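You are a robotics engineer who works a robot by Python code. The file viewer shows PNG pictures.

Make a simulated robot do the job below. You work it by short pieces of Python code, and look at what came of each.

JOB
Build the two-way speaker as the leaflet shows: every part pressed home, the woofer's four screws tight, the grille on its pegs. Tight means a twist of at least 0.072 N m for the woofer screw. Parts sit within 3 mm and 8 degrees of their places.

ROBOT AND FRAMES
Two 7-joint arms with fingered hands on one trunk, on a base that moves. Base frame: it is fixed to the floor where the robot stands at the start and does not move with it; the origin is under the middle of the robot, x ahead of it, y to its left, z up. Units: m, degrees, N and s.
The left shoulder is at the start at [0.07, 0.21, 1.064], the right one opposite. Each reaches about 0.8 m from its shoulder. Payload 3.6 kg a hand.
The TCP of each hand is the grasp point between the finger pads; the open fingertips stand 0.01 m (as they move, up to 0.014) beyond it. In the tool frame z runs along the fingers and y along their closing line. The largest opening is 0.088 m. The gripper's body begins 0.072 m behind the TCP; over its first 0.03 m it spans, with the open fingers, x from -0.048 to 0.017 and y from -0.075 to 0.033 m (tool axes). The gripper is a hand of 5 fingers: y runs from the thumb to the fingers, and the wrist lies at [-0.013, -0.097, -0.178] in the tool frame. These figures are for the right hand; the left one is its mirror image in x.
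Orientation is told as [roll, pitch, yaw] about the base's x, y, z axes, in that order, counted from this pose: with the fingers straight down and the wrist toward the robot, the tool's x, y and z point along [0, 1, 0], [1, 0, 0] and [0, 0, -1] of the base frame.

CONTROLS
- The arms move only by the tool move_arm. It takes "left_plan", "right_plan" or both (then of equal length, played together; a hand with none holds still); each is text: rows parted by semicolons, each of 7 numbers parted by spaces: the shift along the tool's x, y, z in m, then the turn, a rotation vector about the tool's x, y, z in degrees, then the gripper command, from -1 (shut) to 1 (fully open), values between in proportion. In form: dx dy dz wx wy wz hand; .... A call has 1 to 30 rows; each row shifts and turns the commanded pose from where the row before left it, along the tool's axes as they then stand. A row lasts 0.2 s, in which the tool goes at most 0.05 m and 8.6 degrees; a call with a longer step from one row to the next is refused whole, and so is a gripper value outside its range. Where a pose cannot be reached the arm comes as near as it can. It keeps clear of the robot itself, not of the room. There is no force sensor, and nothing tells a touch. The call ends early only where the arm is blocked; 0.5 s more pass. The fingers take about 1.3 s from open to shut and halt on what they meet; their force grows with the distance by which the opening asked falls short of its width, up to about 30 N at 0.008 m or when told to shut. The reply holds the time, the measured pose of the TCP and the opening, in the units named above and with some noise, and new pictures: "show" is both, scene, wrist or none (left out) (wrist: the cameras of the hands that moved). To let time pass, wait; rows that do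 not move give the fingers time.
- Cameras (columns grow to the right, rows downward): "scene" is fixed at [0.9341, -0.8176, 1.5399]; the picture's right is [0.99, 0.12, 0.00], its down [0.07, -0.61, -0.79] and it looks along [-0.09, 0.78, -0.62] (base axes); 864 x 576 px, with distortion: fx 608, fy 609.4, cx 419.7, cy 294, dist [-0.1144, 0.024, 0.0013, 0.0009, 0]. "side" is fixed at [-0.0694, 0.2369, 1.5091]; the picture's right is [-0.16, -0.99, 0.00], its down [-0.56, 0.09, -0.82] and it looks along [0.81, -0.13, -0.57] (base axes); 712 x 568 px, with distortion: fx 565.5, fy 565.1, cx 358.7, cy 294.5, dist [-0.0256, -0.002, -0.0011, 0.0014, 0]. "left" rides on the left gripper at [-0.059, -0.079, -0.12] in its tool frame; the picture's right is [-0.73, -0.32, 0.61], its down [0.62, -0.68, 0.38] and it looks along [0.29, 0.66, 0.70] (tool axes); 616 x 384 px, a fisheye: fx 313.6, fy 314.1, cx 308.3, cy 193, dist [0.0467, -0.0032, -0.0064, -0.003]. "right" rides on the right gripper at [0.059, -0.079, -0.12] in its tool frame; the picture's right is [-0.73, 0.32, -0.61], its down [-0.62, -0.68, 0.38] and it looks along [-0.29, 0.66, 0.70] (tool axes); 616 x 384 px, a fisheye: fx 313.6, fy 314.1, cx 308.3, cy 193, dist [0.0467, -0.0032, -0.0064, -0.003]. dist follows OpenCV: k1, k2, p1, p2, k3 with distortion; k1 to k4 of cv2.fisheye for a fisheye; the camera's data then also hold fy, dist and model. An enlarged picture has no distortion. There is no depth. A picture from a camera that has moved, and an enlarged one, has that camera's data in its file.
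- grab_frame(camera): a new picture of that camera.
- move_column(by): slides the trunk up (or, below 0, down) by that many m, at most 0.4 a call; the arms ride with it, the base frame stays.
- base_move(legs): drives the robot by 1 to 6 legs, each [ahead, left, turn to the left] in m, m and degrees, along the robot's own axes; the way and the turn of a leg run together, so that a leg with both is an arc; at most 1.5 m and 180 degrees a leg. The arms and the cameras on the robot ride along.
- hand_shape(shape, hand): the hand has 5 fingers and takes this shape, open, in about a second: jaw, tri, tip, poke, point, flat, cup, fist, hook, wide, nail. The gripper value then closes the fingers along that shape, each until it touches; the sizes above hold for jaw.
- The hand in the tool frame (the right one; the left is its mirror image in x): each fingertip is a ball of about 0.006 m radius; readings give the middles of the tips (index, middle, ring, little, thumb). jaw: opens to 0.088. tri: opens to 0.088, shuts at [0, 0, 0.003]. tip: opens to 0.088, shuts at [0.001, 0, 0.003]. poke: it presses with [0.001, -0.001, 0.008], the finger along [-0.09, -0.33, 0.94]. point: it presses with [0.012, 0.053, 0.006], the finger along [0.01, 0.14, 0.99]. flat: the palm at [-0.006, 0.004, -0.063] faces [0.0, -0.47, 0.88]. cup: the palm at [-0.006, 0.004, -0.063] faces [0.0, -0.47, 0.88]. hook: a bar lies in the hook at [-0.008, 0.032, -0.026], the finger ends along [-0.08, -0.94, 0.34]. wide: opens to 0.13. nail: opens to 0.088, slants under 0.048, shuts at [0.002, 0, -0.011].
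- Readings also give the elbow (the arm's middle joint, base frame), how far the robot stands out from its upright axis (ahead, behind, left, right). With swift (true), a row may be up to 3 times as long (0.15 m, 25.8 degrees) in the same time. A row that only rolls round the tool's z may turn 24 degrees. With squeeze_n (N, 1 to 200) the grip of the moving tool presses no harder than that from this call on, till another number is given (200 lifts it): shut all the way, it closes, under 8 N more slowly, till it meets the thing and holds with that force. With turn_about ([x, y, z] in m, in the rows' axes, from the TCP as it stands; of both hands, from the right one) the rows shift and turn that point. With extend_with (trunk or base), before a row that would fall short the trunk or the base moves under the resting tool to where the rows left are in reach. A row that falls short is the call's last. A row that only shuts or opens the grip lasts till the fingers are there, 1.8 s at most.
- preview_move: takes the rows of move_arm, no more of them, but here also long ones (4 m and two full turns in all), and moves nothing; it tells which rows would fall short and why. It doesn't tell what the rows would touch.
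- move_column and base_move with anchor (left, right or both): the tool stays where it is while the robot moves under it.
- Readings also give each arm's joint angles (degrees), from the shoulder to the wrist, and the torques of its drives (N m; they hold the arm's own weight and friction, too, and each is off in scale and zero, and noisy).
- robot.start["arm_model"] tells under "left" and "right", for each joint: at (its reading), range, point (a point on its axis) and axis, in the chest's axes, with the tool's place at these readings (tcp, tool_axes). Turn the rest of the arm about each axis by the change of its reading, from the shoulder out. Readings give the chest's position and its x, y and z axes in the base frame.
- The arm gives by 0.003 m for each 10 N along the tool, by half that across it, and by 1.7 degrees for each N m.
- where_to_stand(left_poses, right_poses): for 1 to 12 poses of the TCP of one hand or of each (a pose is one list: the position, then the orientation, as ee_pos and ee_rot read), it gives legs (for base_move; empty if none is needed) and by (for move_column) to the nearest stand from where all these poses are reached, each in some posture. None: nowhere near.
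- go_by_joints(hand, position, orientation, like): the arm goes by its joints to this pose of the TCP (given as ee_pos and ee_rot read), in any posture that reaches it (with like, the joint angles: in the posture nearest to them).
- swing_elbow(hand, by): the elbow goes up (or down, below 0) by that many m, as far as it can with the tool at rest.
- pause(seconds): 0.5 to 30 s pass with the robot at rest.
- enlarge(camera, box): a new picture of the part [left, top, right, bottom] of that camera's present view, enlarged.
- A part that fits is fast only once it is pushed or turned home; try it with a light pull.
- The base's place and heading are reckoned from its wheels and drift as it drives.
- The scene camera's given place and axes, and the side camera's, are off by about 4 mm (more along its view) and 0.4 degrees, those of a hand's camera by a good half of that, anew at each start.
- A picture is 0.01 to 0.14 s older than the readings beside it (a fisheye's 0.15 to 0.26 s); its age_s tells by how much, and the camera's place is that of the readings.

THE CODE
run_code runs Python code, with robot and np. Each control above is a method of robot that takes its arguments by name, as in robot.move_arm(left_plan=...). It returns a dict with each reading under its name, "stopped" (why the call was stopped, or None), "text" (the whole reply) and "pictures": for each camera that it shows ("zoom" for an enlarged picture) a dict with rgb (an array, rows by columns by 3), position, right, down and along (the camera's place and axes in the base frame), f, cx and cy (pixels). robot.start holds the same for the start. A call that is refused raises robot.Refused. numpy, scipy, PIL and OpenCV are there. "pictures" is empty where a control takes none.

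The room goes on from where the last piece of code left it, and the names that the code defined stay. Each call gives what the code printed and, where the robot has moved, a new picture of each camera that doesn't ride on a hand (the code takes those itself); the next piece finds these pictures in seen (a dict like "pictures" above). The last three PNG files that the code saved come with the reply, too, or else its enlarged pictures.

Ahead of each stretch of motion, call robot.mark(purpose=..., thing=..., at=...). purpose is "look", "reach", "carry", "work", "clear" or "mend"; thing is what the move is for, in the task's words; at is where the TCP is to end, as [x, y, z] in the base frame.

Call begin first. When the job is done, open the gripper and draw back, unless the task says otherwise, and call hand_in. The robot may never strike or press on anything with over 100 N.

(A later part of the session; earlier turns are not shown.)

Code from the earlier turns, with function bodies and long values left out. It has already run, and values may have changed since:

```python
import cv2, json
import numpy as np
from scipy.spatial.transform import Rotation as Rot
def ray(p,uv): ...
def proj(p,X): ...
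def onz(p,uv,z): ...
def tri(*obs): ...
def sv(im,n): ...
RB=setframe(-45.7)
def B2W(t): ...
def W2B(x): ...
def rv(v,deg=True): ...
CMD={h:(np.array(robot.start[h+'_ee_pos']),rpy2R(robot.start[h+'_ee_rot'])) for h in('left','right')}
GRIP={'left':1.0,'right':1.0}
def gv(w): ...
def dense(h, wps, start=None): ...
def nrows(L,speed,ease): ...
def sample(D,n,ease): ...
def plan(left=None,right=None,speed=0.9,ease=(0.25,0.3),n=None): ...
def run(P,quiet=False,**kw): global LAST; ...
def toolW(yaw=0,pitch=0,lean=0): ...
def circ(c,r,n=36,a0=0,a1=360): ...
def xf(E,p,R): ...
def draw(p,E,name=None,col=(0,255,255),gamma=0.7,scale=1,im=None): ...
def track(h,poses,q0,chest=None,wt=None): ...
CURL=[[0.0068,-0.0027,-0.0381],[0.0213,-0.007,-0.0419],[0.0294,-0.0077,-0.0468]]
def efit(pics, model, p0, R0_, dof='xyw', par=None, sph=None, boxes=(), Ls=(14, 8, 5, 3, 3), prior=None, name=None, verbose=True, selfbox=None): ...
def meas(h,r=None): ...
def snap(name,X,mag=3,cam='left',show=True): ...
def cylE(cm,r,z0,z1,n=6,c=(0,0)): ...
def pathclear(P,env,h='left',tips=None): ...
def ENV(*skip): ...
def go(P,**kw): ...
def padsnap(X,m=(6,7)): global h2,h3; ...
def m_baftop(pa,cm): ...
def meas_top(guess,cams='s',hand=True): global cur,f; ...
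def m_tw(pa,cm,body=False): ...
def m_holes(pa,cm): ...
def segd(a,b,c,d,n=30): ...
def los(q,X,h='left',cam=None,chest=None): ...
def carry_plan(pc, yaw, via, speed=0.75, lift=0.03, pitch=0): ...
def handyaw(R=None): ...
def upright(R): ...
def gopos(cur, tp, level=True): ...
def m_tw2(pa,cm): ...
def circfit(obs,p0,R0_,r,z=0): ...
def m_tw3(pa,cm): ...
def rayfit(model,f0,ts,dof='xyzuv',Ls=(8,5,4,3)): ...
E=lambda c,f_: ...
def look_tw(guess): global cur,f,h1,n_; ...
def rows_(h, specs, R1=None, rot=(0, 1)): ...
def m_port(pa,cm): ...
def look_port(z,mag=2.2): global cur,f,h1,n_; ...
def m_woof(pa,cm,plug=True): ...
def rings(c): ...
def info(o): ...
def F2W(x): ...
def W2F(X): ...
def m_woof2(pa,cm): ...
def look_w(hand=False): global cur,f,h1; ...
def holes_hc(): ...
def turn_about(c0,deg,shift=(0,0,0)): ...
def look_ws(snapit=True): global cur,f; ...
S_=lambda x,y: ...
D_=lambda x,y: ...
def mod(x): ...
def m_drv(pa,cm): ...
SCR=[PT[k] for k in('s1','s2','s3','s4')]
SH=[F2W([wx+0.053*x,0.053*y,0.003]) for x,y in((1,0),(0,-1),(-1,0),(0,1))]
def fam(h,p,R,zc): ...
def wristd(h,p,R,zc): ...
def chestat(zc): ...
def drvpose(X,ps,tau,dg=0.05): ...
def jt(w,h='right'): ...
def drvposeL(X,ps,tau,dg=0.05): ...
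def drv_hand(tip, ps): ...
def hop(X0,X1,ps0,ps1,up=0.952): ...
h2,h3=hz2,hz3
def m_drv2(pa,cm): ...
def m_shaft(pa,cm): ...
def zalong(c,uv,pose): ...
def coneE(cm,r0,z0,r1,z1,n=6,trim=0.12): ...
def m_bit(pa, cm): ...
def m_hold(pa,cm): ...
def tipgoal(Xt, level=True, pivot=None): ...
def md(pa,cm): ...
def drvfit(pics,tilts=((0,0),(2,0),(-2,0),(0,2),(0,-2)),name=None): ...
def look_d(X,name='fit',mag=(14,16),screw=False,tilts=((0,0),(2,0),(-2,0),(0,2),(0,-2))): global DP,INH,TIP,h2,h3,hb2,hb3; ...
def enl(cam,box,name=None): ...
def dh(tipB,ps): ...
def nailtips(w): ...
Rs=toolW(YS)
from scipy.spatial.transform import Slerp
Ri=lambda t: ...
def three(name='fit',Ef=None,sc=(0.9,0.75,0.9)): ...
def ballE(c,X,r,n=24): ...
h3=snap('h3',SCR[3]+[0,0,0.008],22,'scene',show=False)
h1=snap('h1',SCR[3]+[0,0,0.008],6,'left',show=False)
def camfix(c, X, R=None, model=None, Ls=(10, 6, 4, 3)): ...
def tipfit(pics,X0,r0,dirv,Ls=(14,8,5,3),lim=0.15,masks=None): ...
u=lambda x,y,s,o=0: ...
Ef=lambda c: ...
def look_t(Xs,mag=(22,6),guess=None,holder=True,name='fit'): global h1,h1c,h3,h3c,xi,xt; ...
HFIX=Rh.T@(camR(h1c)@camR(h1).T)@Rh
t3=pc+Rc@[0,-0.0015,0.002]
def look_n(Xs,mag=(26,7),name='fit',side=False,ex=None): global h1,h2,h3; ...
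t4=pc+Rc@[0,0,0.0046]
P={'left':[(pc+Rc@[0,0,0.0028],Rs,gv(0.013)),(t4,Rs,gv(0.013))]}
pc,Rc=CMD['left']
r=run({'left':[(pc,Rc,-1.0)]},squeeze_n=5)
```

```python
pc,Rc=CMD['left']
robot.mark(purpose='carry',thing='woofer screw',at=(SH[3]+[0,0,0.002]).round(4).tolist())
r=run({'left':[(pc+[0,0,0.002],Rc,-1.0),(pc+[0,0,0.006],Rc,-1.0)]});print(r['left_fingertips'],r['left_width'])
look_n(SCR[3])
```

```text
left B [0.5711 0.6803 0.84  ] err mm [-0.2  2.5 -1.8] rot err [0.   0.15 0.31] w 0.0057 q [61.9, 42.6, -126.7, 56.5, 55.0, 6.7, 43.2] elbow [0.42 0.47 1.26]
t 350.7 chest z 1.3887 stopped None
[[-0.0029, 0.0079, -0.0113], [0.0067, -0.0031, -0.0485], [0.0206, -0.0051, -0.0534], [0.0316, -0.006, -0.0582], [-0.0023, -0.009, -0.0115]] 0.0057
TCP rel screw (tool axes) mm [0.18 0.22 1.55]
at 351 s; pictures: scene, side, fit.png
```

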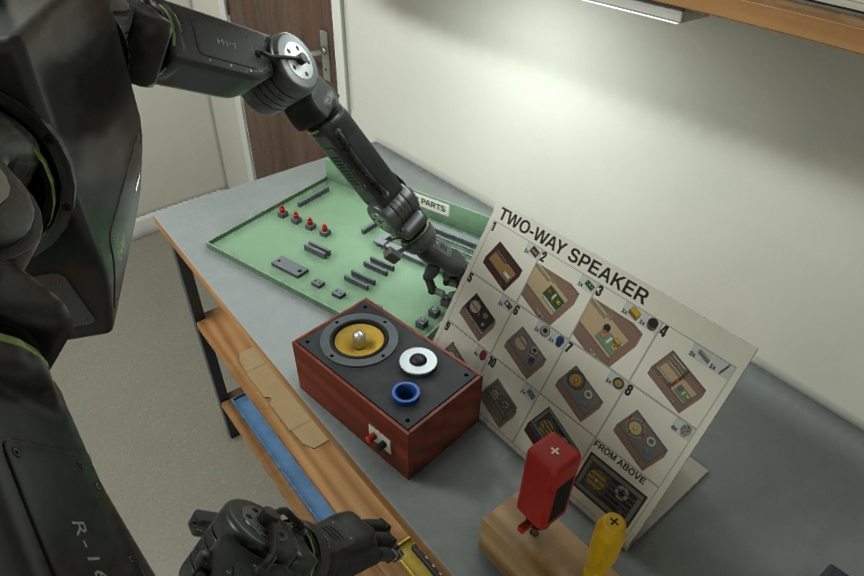

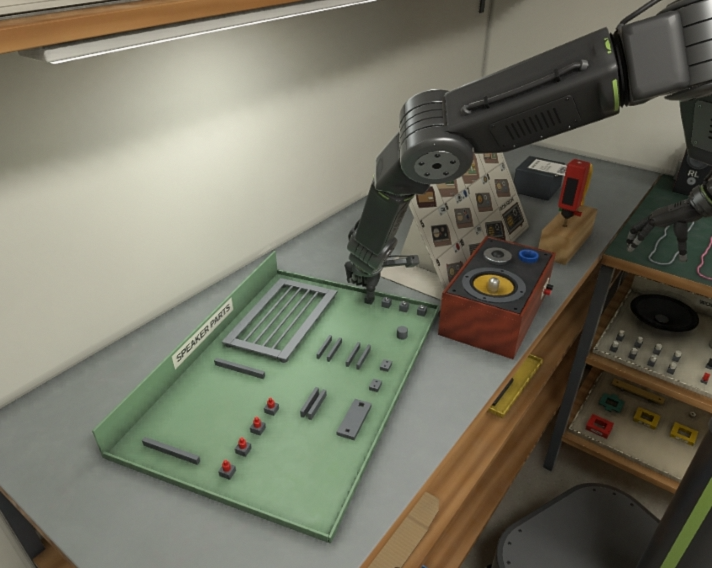

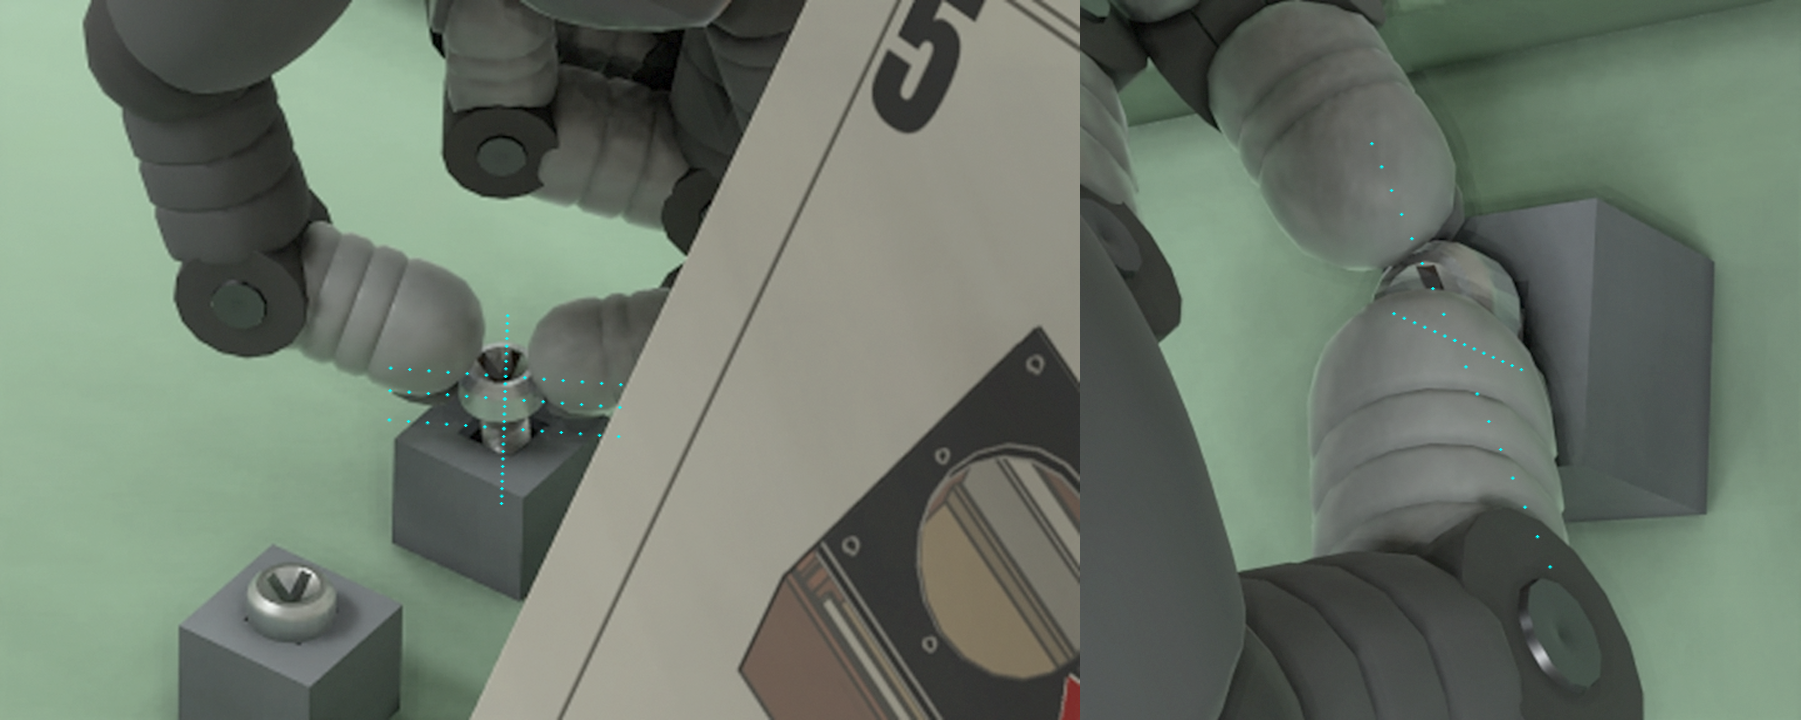

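```python
a0=snap('a0',SCR[3]+[0,0,0.002],36,'scene',show=False);b0=snap('b0',SCR[3]+[0,0,0.004],12,'left',show=False)
r=robot.pause(seconds=2);LAST=r;print(r['left_fingertips'],r['left_width'])
a1=snap('a1',SCR[3]+[0,0,0.002],36,'scene',show=False);b1=snap('b1',SCR[3]+[0,0,0.004],12,'left',show=False)
def crop(c,X,hw,sc):
    u_,v_=proj(c,X);im=np.clip(255*(c['rgb']/255.)**0.7,0,255).astype(np.uint8)
    Mx=np.array([[sc,0,-(u_-hw)*sc],[0,sc,-(v_-hw)*sc]]);return cv2.warpAffine(im,Mx,(int(2*hw*sc),int(2*hw*sc)),flags=cv2.INTER_CUBIC)
X=SCR[3]+[0,0,0.002]
sv(np.vstack([np.hstack([crop(a0,X,110,3),crop(a1,X,110,3)]),np.hstack([crop(b0,X,220,1.5),crop(b1,X,220,1.5)])]),'fit.png')
```

```text
[[-0.0029, 0.0079, -0.0113], [0.0068, -0.0018, -0.0478], [0.0206, -0.0051, -0.0534], [0.0316, -0.006, -0.0582], [-0.0023, -0.009, -0.0115]] 0.0057
at 353 s; pictures: scene, side, fit.png
```

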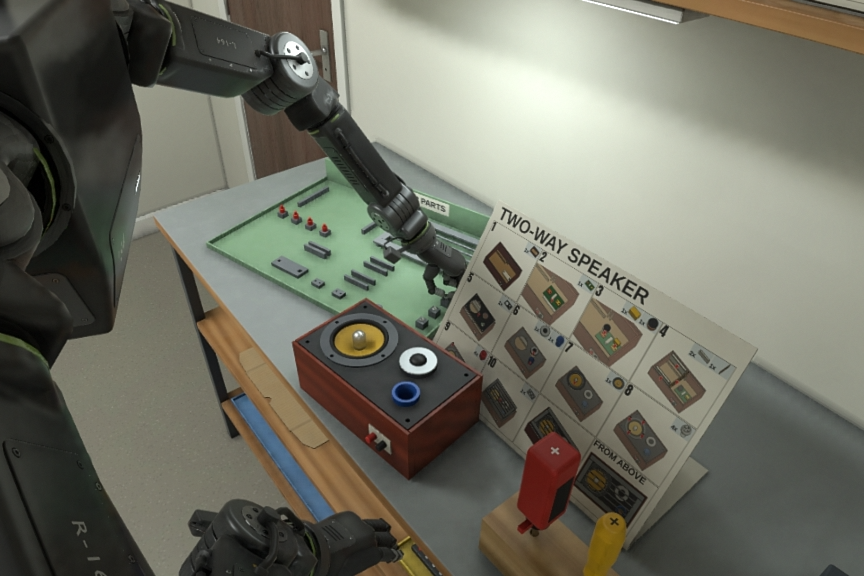

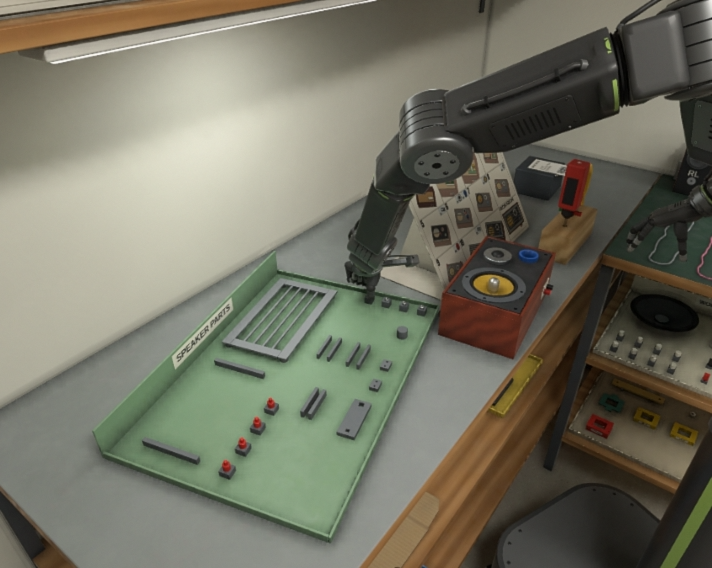

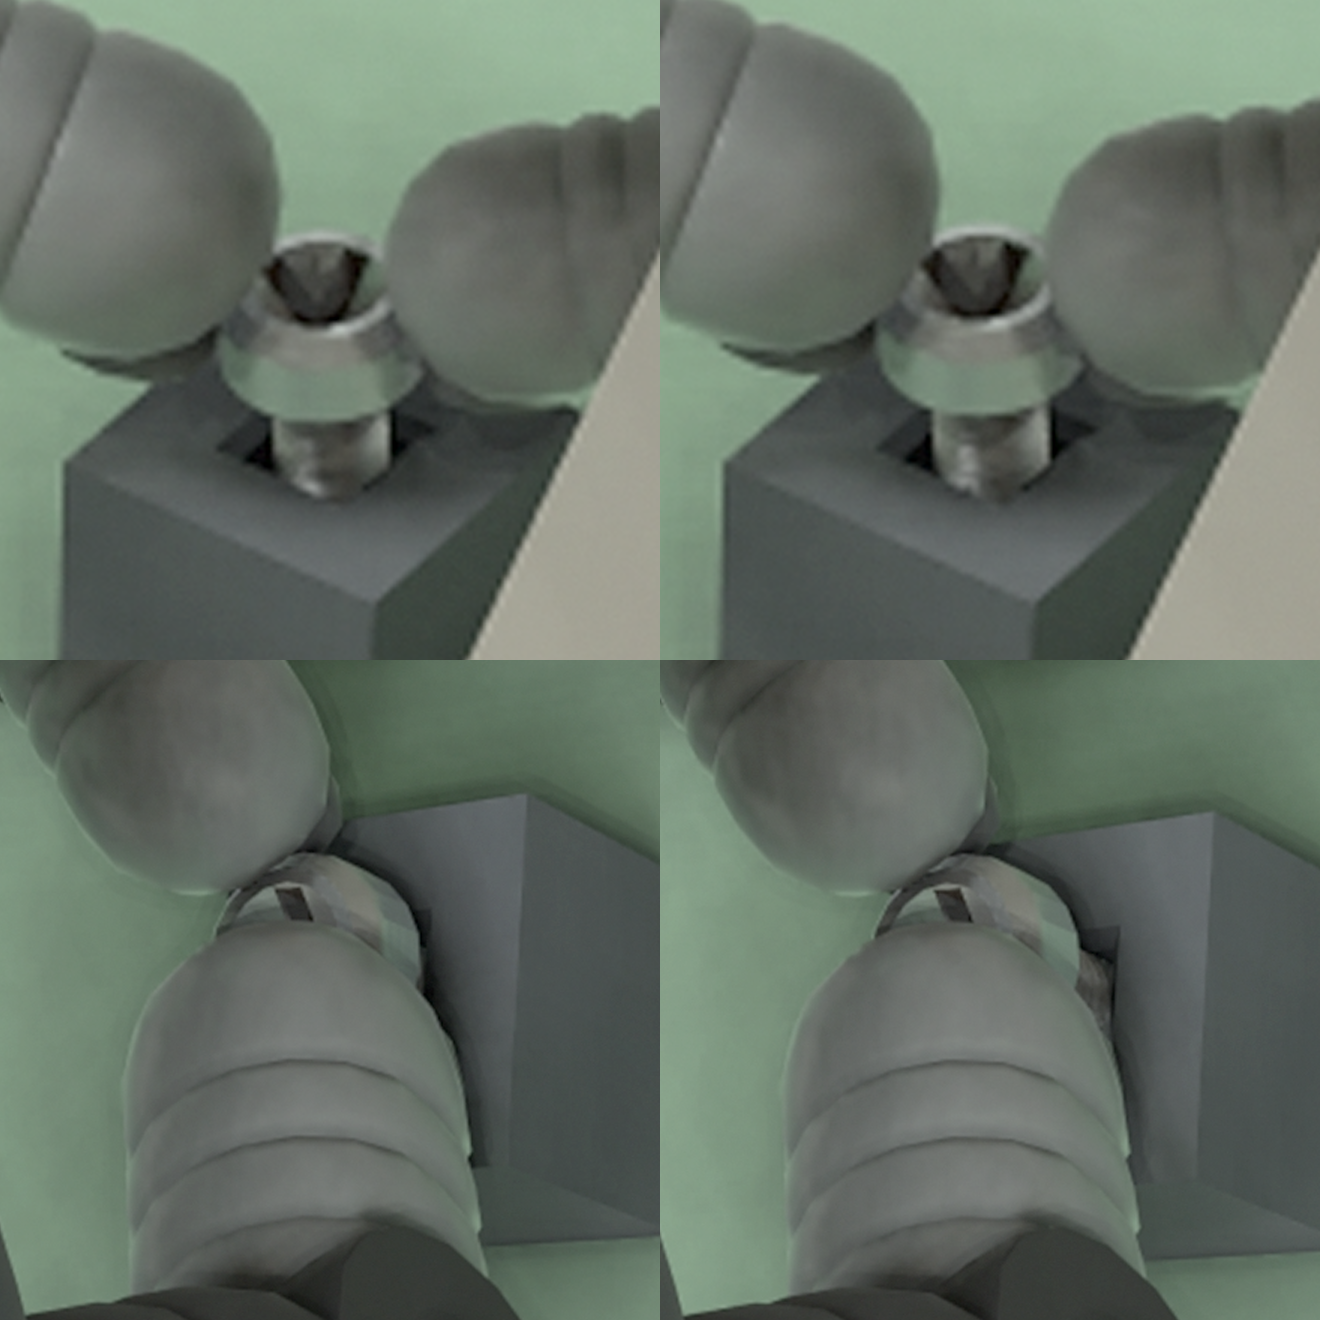

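```python
pc,Rc=CMD['left'];OFFN=meas('left')[0]-pc
def nt(w): return [[-0.002,0.009,-0.011]]+CURL+[[-0.002,-0.009,-0.011]]
def carry_s(k,yaw,hov=0.0135,z0=None):
    pc,Rc=CMD['left'];R1=toolW(yaw);e=SH[k]+[0,0,hov]-OFFN;a=W2B(pc);b=W2B(e)
    sl=Slerp([0,1],Rot.from_matrix([Rc,R1]))
    m1=a+(b-a)*0.22;m1[2]=0.935 if a[1]>0.6 else 0.95;m2=a+(b-a)*0.7;m2[2]=0.968
    if a[1]<=0.6: m1[:2]=a[:2]+(b-a)[:2]*0.05
    lift=[(pc+[0,0,0.008],Rc,-1.0),(pc+[0,0,0.018],Rc,-1.0)]
    D=dense('left',[(B2W(m1),sl(0.2).as_matrix(),-1),(B2W(m2),sl(0.8).as_matrix(),-1),(e,R1,-1)],start=lift[-1][:2])
    return {'left':lift+sample(D,nrows(D[3][-1],0.55,(0.15,0.4)),(0.15,0.4))}
for k in(0,3):
  for yaw in(-45,-25,-10):
    P=carry_s(k,yaw);o=track('left',P['left'],LAST['left_joint angles'])
    print(k,yaw,info(o),np.round(W2B(o[-1][1]),2),'los',los(o[-1][0],SH[k]),pathclear({'left':P['left'][2:]},{a:b for a,b in ENV('tw','port','woofer').items() if a!='trayfloor'},tips=nt(0)))
```

```text
0 -45 n17 [41, 54, -94, 121, 2, -54, 74] err0.2 q6[-54,5] dq8 q4max122 [0.35 0.42 1.23] los 38 ((7.8, 'index', 'tweeter'), 14)
0 -25 n17 [36, 49, -90, 122, -1, -71, 89] err0.2 q6[-71,5] dq9 q4max123 [0.37 0.41 1.21] los 42 ((10.0, 'index', 'tweeter'), 14)
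0 -10 n17 [71, 34, -132, 121, 12, -81, 131] err0.2 q6[-81,5] dq32 q4max123 [0.47 0.49 1.28] los 48 ((12.8, 'index', 'tweeter'), 14)
3 -45 n14 [44, 65, -96, 118, 6, -40, 71] err0.2 q6[-40,5] dq8 q4max118 [0.31 0.41 1.27] los 35 ((17.0, 'thumb', 'wooferin'), 11)
3 -25 n14 [39, 61, -90, 120, 2, -58, 88] err0.2 q6[-58,5] dq9 q4max121 [0.33 0.41 1.25] los 39 ((17.0, 'thumb', 'wooferin'), 11)
3 -10 n15 [36, 57, -87, 120, 2, -72, 98] err0.2 q6[-72,5] dq11 q4max121 [0.34 0.41 1.23] los 41 ((16.0, 'thumb', 'plug'), 12)
at 353 s; pictures: none, as the robot has not moved
```

```python
P=carry_s(3,-30)
r=go(P);print(r['left_fingertips'],r['left_width'])
import time
def settle(t=0.35): time.sleep(t)
settle()
def look_h(X,name='fit',mag=(28,34,9),dz=0.006,Ef=None):
    global h1,h2,h3
    padsnap(X+[0,0,dz],mag[:2]);h1=snap('h1',X+[0,0,dz],mag[2],'left',show=False)
    showh(X,name,dz,Ef)
def cropE(c,X,mm,out,E=None):
    u_,v_=proj(c,X);k=c['f']/((X-c['position'])@c['along'])*0.001;sc=out/(2*mm*k)
    im=np.clip(255*(c['rgb']/255.)**0.7,0,255).astype(np.uint8);Mx=np.array([[sc,0,out/2-u_*sc],[0,sc,out/2-v_*sc]]);im=cv2.warpAffine(im,Mx,(out,out),flags=cv2.INTER_CUBIC)
    if E is not None:
        for a,b in proj(c,np.array(E)[:,:3]):
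            a=a*sc+Mx[0,2];b=b*sc+Mx[1,2]
            if abs(a)<3000 and abs(b)<3000: cv2.circle(im,(int(round(a*16)),int(round(b*16))),20,(0,255,255),-1,cv2.LINE_AA,4)
    c['_M']=Mx;return im
def showh(X,name='fit',dz=0.006,Ef=None,mm=18):
    E0=np.vstack([xf(circ((0,0,0),0.0029,16),X,RB)[:,:3],[X+[0,0,z*0.002] for z in range(0,11)]])
    sv(np.hstack([cropE(c,X+[0,0,dz],mm,640,E0 if Ef is None else Ef(c)) for c in(h2,h3,h1)]),name+'.png')
def px(c,x,y):
    Mx=c['_M'];return ((x%640-Mx[0,2])/Mx[0,0],(y-Mx[1,2])/Mx[1,1])
look_h(SH[3],dz=0.011)
```

```text
left B [0.6376 0.4972 0.9346] err mm [ 0.7  1.9 -3.2] rot err [0.13 0.05 0.2 ] w 0.0029 q [37.2, 61.4, -89.0, 119.0, 1.4, -53.8, 83.4] elbow [0.32 0.41 1.25]
t 355.9 chest z 1.3903 stopped None
[[-0.0037, 0.007, -0.0112], [0.0066, -0.0023, -0.0449], [0.0205, -0.0049, -0.0514], [0.0303, -0.0061, -0.0564], [-0.002, -0.0085, -0.0115]] 0.0029
at 356 s; pictures: scene, side, fit.png
```

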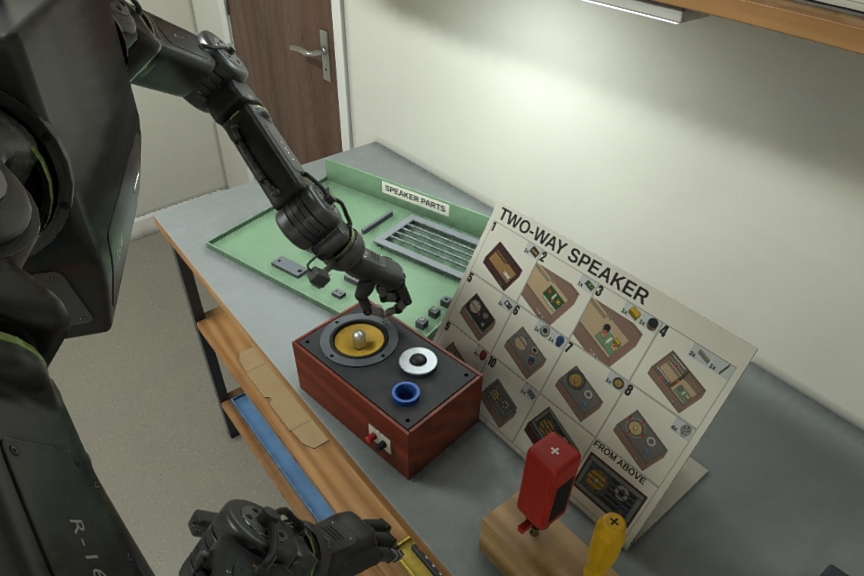

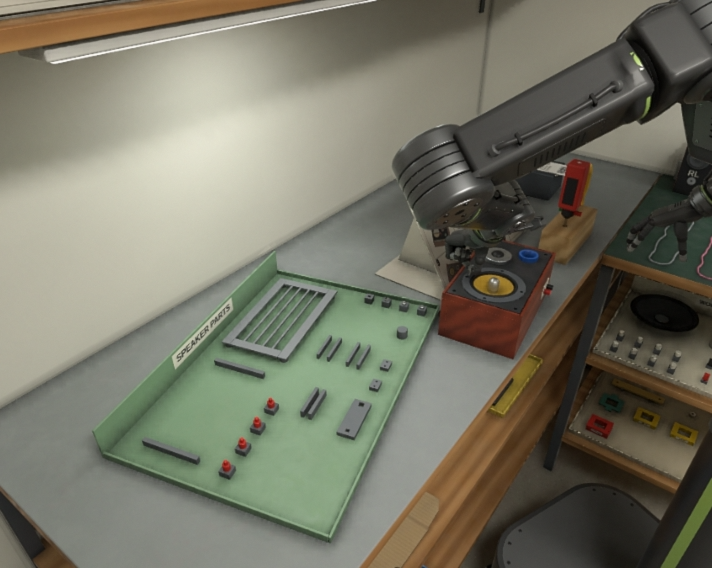

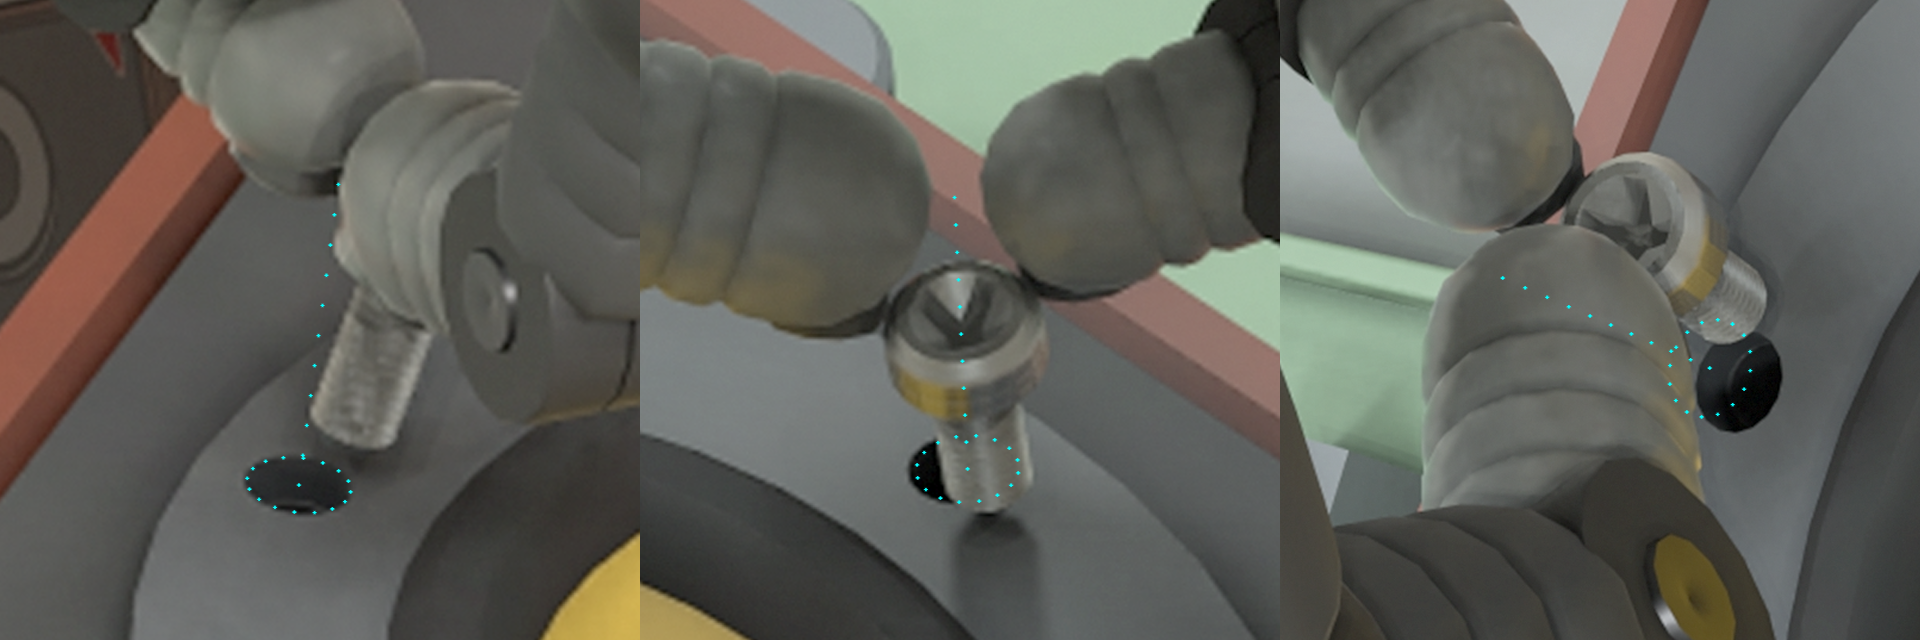

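```python
h1f=dict(h1)
# turn the hand camera so that the hole is where it is seen
def aimfix(c,X,uv):
    o_,d_=ray(c,uv);a=X-c['position'];a/=np.linalg.norm(a);D=rv(np.cross(d_/np.linalg.norm(d_),a),False);q=dict(c)
    for k in('right','down','along'): q[k]=D@c[k]
    return q
h1f=aimfix(h1,SH[3],px(h1,1739,383))
T_,e=tri((h2,px(h2,352,430)),(h3,px(h3,990,482)));print('tip',np.round(W2B(T_-SH[3])*1000,2),e)
H_,e=tri((h1f,px(h1,1620,222)),(h3,px(h3,962,308)));print('head',np.round(W2B(H_-SH[3])*1000,2),e,np.linalg.norm(H_-T_))
SP=np.array([0.0023,0.0042,0.0039,0.0020,0.0030,0.014])
def m_scr(pa,cm,full=False):
    rs,rh,hh,hc,rt,L=pa if len(pa)==6 else (list(SP[:5])+[pa[0]] if len(pa)==1 else SP)
    a=np.degrees(np.arctan2(cm[1],cm[0]));el=cm[2]/np.hypot(cm[0],cm[1]);z1=-hh-(rh)*el*0.9
    return np.vstack([cylE(cm,rs,-L+0.0006,max(z1,-L+0.002),8),circ((0,0,-L),rs-0.0002,9,a-70,a+70),circ((0,0,-hh),rh,12,a-80,a+80)]+([circ((0,0,0),rt,16)] if cm[2]>0 else []))
z=(H_-T_)/np.linalg.norm(H_-T_);Rsc=rv(np.cross([0,0,1.],z)/np.linalg.norm(np.cross([0,0,1.],z))*np.arccos(z[2]),False)@RB
Ef=lambda c:xf(m_scr([np.linalg.norm(H_-T_)],(c['position']-H_)@Rsc),H_,Rsc)
h1=h1f;showh(SH[3],dz=0.011,Ef=Ef);print('tilt',np.degrees(W2B(z)[:2]))
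```

```text
tip [ 3.84 -1.09  2.14] [0. 0.]
head [ 5.77 -3.06 18.38] [0.0009 0.0009] 0.0164781429498687
tilt [ 6.6814 -6.8679]
at 356 s; pictures: fit.png
```

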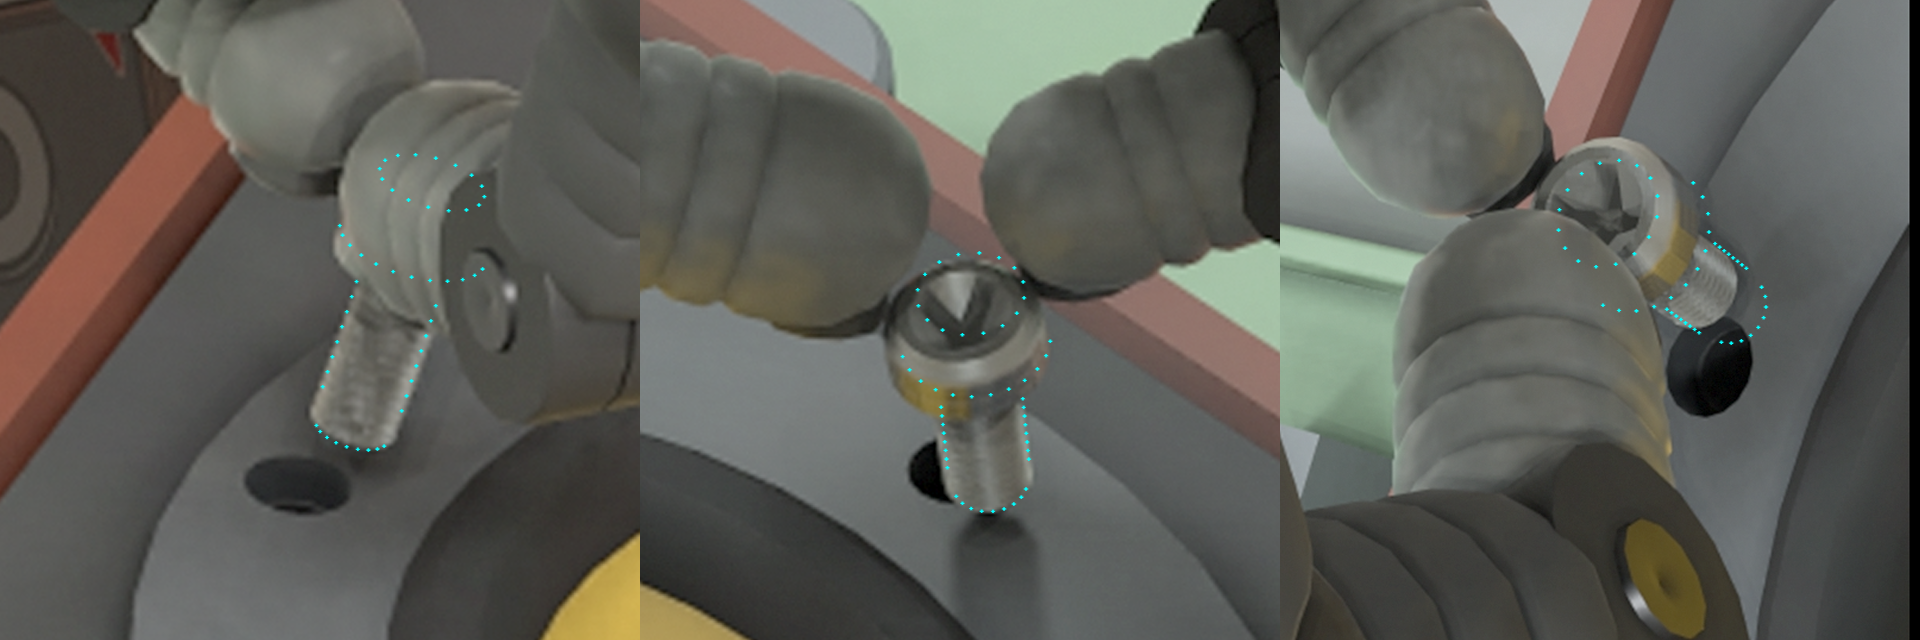

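```python
padsnap(SH[3]+[0,0,0.009],(28,34));h1=snap('h1',SH[3]+[0,0,0.009],9,'left',show=False)
def m_scr(pa,cm):
    # origin at the tip's end, z up to the head
    rs,rh,Ls_,Lt,rt=pa if len(pa) else SP
    a=np.degrees(np.arctan2(cm[1],cm[0]));el=cm[2]/np.hypot(cm[0],cm[1]);z1=Ls_-(rh-0.0008)*el
    E=[cylE(cm,rs,0.0006,max(z1,0.002),8),circ((0,0,0),rs-0.0002,9,a-65,a+65)]
    if np.linalg.norm(cm[:])<0.98 and np.linalg.norm(cm)>0.4 and SEEHEAD: E+=[circ((0,0,Ls_),rh,12,a-85,a+85),circ((0,0,Lt),rt,12,a-100,a+100)]
    return np.vstack(E)
SEEHEAD=True
print(np.linalg.norm(h2['position']-SH[3]),np.linalg.norm(h3['position']-SH[3]))
SP=np.array([0.00235,0.0042,0.011,0.0150,0.0031])
ft_=efit([h2,h3],m_scr,T_,Rsc,'xyzuv',par=SP,Ls=(8,5,4,3),prior=[0.01]*3+[0.3]*2+[0.001,0.001,0.005,0.005,0.001])
Ts,Rsc,SPn=ft_;print('tip',np.round(W2B(Ts-SH[3])*1000,2),'tilt',np.degrees(W2B(Rsc[:,2])[:2]),SPn*1000)
Ef=lambda c:xf(m_scr(SPn,(c['position']-Ts)@Rsc),Ts,Rsc)
showh(SH[3],dz=0.009,Ef=Ef,mm=15)
ph,Rh=meas('left');print('head top in tool',np.round((Ts+Rsc[:,2]*SPn[3]-ph)@Rh*1000,2),'axis in tool',Rsc[:,2]@Rh)
```

```text
1.1056492910102798 0.9461803857244976
B [0.6403 0.4967 0.925 ] rot [7.37 9.43 0.47] par [0.0025 0.004  0.0108 0.0151 0.0028] n [25, 47] med|r| 0.50 in 0.86 sd [ 0.06  0.11  0.07 21.21  7.69  0.03  0.08  0.35  0.42  0.07]
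tip [ 3.63 -1.24  2.46] tilt [ 9.3654 -7.2756] [ 2.4963  4.0327 10.7589 15.1433  2.8214]
head top in tool [-5.68  0.48 -5.24] axis in tool [-0.2032 -0.0275 -0.9788]
at 356 s; pictures: fit.png
```

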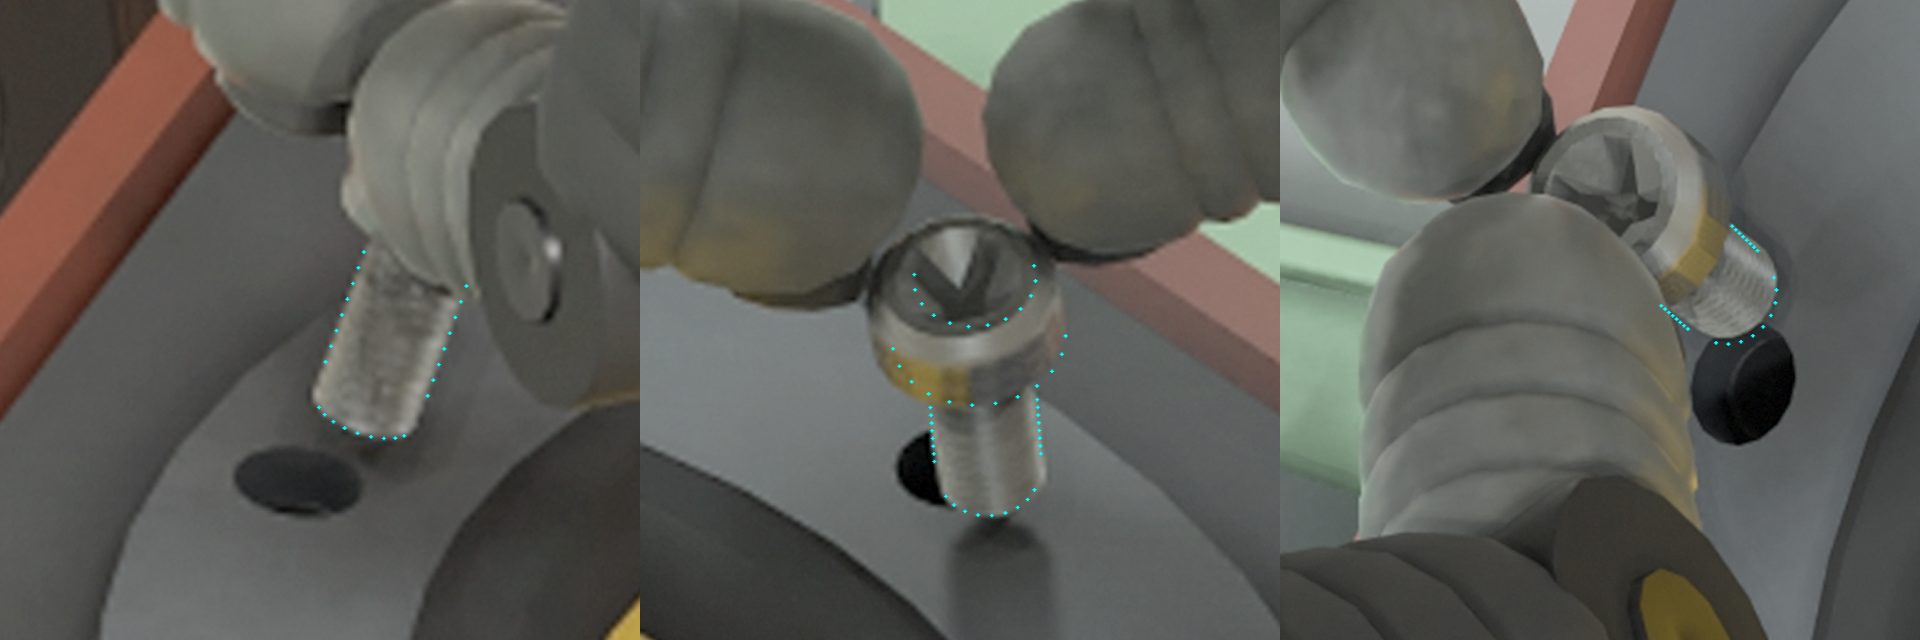

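```python
SP=np.array([0.00248,0.0041,0.011,0.0150,0.0028])
def scrgoal(Xt,level=1.0):
    D=upright(Rsc)@Rsc.T;D=rv(Rot.from_matrix(D).as_rotvec()*level,False);pc,Rc=CMD['left'];pm=meas('left')[0]
    return pc+(np.array(Xt)+D@(pm-Ts))-pm,D@Rc
def look_s(k,guess=True,mm=15):
    global Ts,Rsc,h1,SIN
    settle();ph,Rh=meas('left');T0_=ph+Rh@SIN[0];R0s=Rh@SIN[1];X=SH[k]
    padsnap(X+[0,0,0.007],(28,34));h1=snap('h1',X+[0,0,0.007],9,'left',show=False)
    Ts,Rsc=efit([h2,h3],m_scr,T0_,R0s,'xyzuv',Ls=(8,5,4,3),prior=[0.004]*3+[0.2]*2)
    print('tip',np.round(W2B(Ts-X)*1000,2),'tilt',np.round(np.degrees(W2B(Rsc[:,2])[:2]),1),'vs guess',np.round(W2B(Ts-T0_)*1000,2),'head in tool',np.round((Ts+Rsc[:,2]*SP[3]-ph)@Rh*1000,2))
    SIN=(Rh.T@(Ts-ph),Rh.T@Rsc)
    showh(X,dz=0.007,Ef=lambda c:np.vstack([xf(m_scr([],(c['position']-Ts)@Rsc),Ts,Rsc),xf(circ((0,0,0),0.0029,16),X,RB)]),mm=mm)
SIN=(Rh.T@(Ts-ph),Rh.T@Rsc)
p1,R1=scrgoal(SH[3]+[0,0,0.002])
P=plan(left=[(p1,R1)],n=6,ease=(0.35,0.4));o=track('left',P['left'],LAST['left_joint angles']);print(info(o))
r=go(P);print(r['left_fingertips'],r['left_width'])
look_s(3)
```

```text
n6 [37, 66, -88, 116, 8, -36, 85] err0.0 q6[-52,-36] dq4 q4max119
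left B [0.6325 0.4995 0.9338] err mm [ 0.8  1.7 -2.7] rot err [0.08 0.18 0.14] w 0.0 q [36.8, 66.0, -87.5, 115.4, 7.3, -36.4, 85.5] elbow [0.3  0.4  1.27]
t 357.7 chest z 1.3903 stopped None
[[-0.0034, 0.0037, -0.0112], [0.0068, -0.0034, -0.0472], [0.0206, -0.0052, -0.0533], [0.0313, -0.006, -0.0574], [-0.0013, -0.0049, -0.0113]] 0.0
B [0.6368 0.4979 0.9255] rot [ 0.08  1.43 -0.21] par [] n [19, 19] med|r| 0.87 in 0.58 sd [ 0.11  0.12  0.08 16.05 10.31]
tip [ 0.22 -0.05  3.03] tilt [ 1.4 -0.1] vs guess [0.12 0.11 0.6 ] head in tool [-6.13  0.78 -5.61]
at 358 s; pictures: scene, side, fit.png
```

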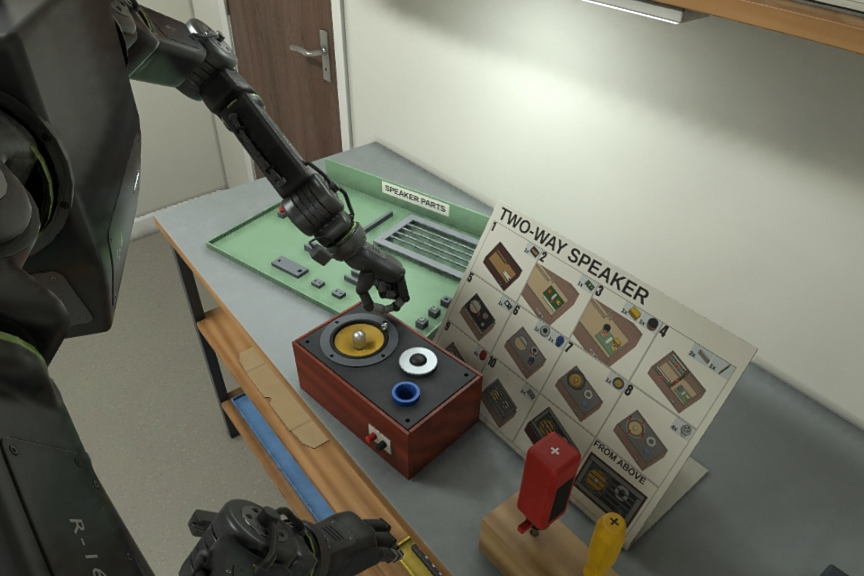

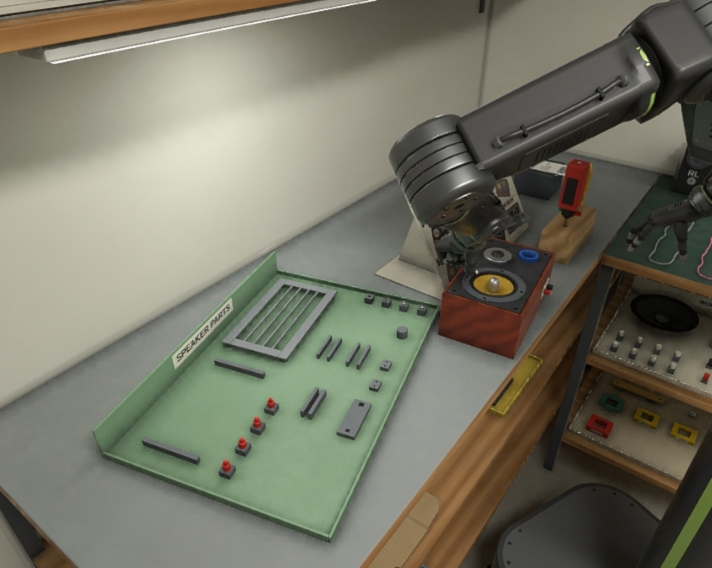

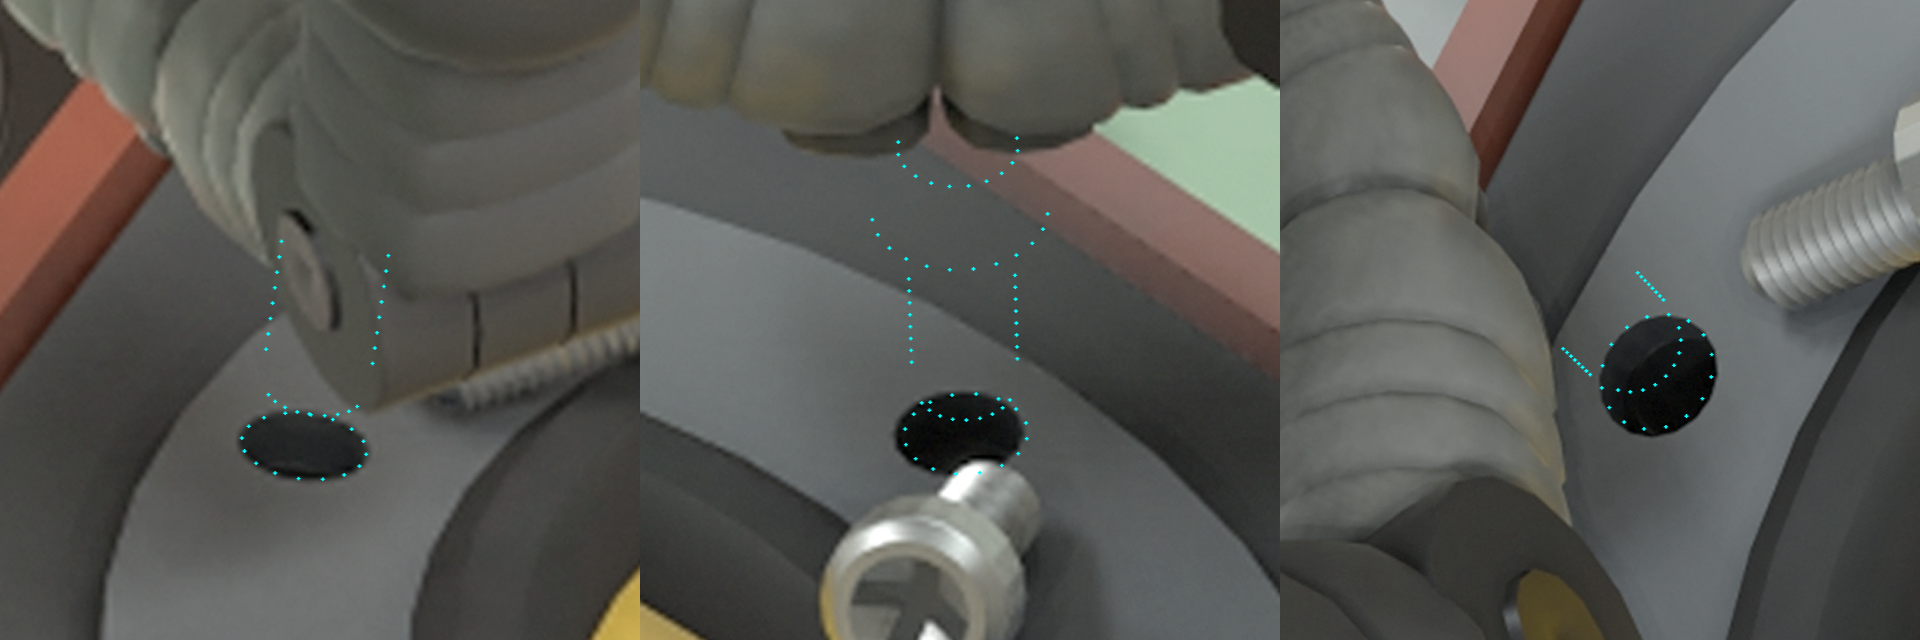

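```python
settle(1.0)
Xg=onz(seen['scene'] if False else h3,px(h3,940,560),0.927);print(W2B(Xg))
padsnap(Xg,(20,24));h1=snap('h1',Xg,6,'left',show=False)
sv(np.hstack([cropE(c,Xg,26,640) for c in(h2,h3,h1)]),'fit.png')
```

```text
[0.6476 0.4889 0.927 ]
at 358 s; pictures: fit.png
```

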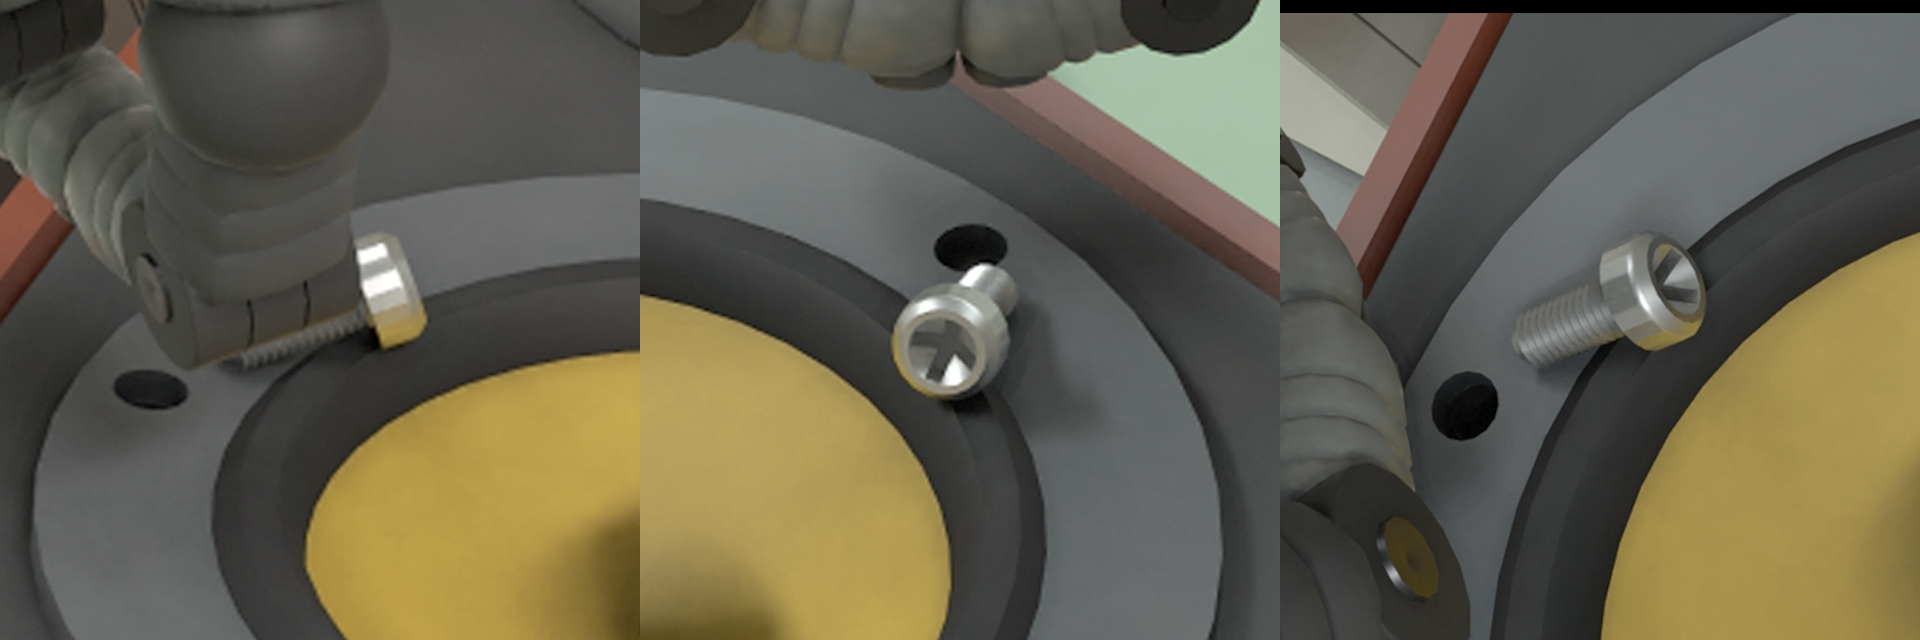

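```python
Xg=onz(h3,px(h3,965,320),0.928);print(W2B(Xg))
hole_uv=px(h1,1465,405);h1f=aimfix(h1,SH[3],hole_uv)
Hh,e=tri((h3,px(h3,941,356)),(h1f,px(h1,1680,277)));print('head top',W2B(Hh),e)
Tt,e=tri((h3,px(h3,992,285)),(h1f,px(h1,1525,342)));print('tip',W2B(Tt),e,np.linalg.norm(Hh-Tt))
def m_scr2(pa,cm):
    rs,rh,Ls_,Lt,rt,hc=pa if len(pa) else SP2
    a=np.degrees(np.arctan2(cm[1],cm[0]));el=(cm[2]-Ls_)/np.hypot(cm[0],cm[1]);z1=Ls_-max(0,(rh-0.0008)*el)-0.0005
    E=[circ((0,0,Ls_),rh,10,a-75,a+75),cylE(cm,rh,Ls_,Ls_+hc,3)]
    if z1>0.002: E.append(cylE(cm,rs,0.0006,z1,8))
    if el>0.15: E+=[circ((0,0,Lt),rt,16),circ((0,0,0),rs-0.0002,7,a-60,a+60)]
    return np.vstack(E)
SP2=np.array([0.00245,0.0041,0.011,0.0150,0.0028,0.0027])
def frame_z(z):
    z=z/np.linalg.norm(z);k=np.cross([0,0,1.],z);return rv(k/np.linalg.norm(k)*np.arccos(z[2]),False)@RB
Rl=frame_z(Hh-Tt);Tl=Hh-Rl[:,2]*0.015
ff=efit([h2,h3,h1f],m_scr2,Tl,Rl,'xyzuvw',Ls=(10,6,4,3),prior=[0.004]*3+[0.3]*3)
ff=efit([h2,h3,h1f],m_scr2,*ff,'xyzuvw',par=SP2,Ls=(4,3),prior=[0.004]*3+[0.3]*3+[0.0005]*6)
Tl,Rl,SP2n=ff;ax=W2B(Rl[:,2]);print('axis',ax,'elev',np.degrees(np.arcsin(ax[2])),'azim',np.degrees(np.arctan2(ax[1],ax[0])),SP2n*1000)
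HC=Tl+Rl[:,2]*(SP2n[2]+0.0015);print('head centre',W2B(HC),'F',W2F(HC)-[-0.055,0,0],np.linalg.norm(W2F(HC)[:2]-[-0.055,0]))
sv(np.hstack([cropE(c,Xg,15,640,xf(m_scr2(SP2n,(c['position']-Tl)@Rl),Tl,Rl)) for c in(h2,h3,h1f)]),'fit.png')
```

```text
[0.6488 0.4886 0.928 ]
head top [0.6531 0.4834 0.9301] [0.0002 0.0002]
tip [0.6435 0.495  0.9248] [0.0001 0.0001] 0.015995917135644258
B [0.644  0.4944 0.9249] rot [61.55 37.62 21.18] par [] n [30, 51, 51] med|r| 0.97 in 0.61 sd [  0.04   0.05   0.05  28.96 268.94 102.98]
B [0.644  0.4945 0.9249] rot [60.57 39.31 19.03] par [0.0024 0.0041 0.0108 0.0152 0.0029 0.0027] n [30, 51, 54] med|r| 0.57 in 0.68 sd [  0.04   0.07   0.06  32.79 280.85 115.75   0.03   0.05   0.1    0.1    0.04   0.5 ]
axis [ 0.5782 -0.7219  0.3802] elev 22.346470373533844 azim -51.30315096507991 [ 2.3895  4.123  10.8413 15.1793  2.8885  2.7051]
head centre [0.6512 0.4856 0.9296] F [0.0128 0.0389 0.0101] 0.040943767264795365
at 358 s; pictures: fit.png
```

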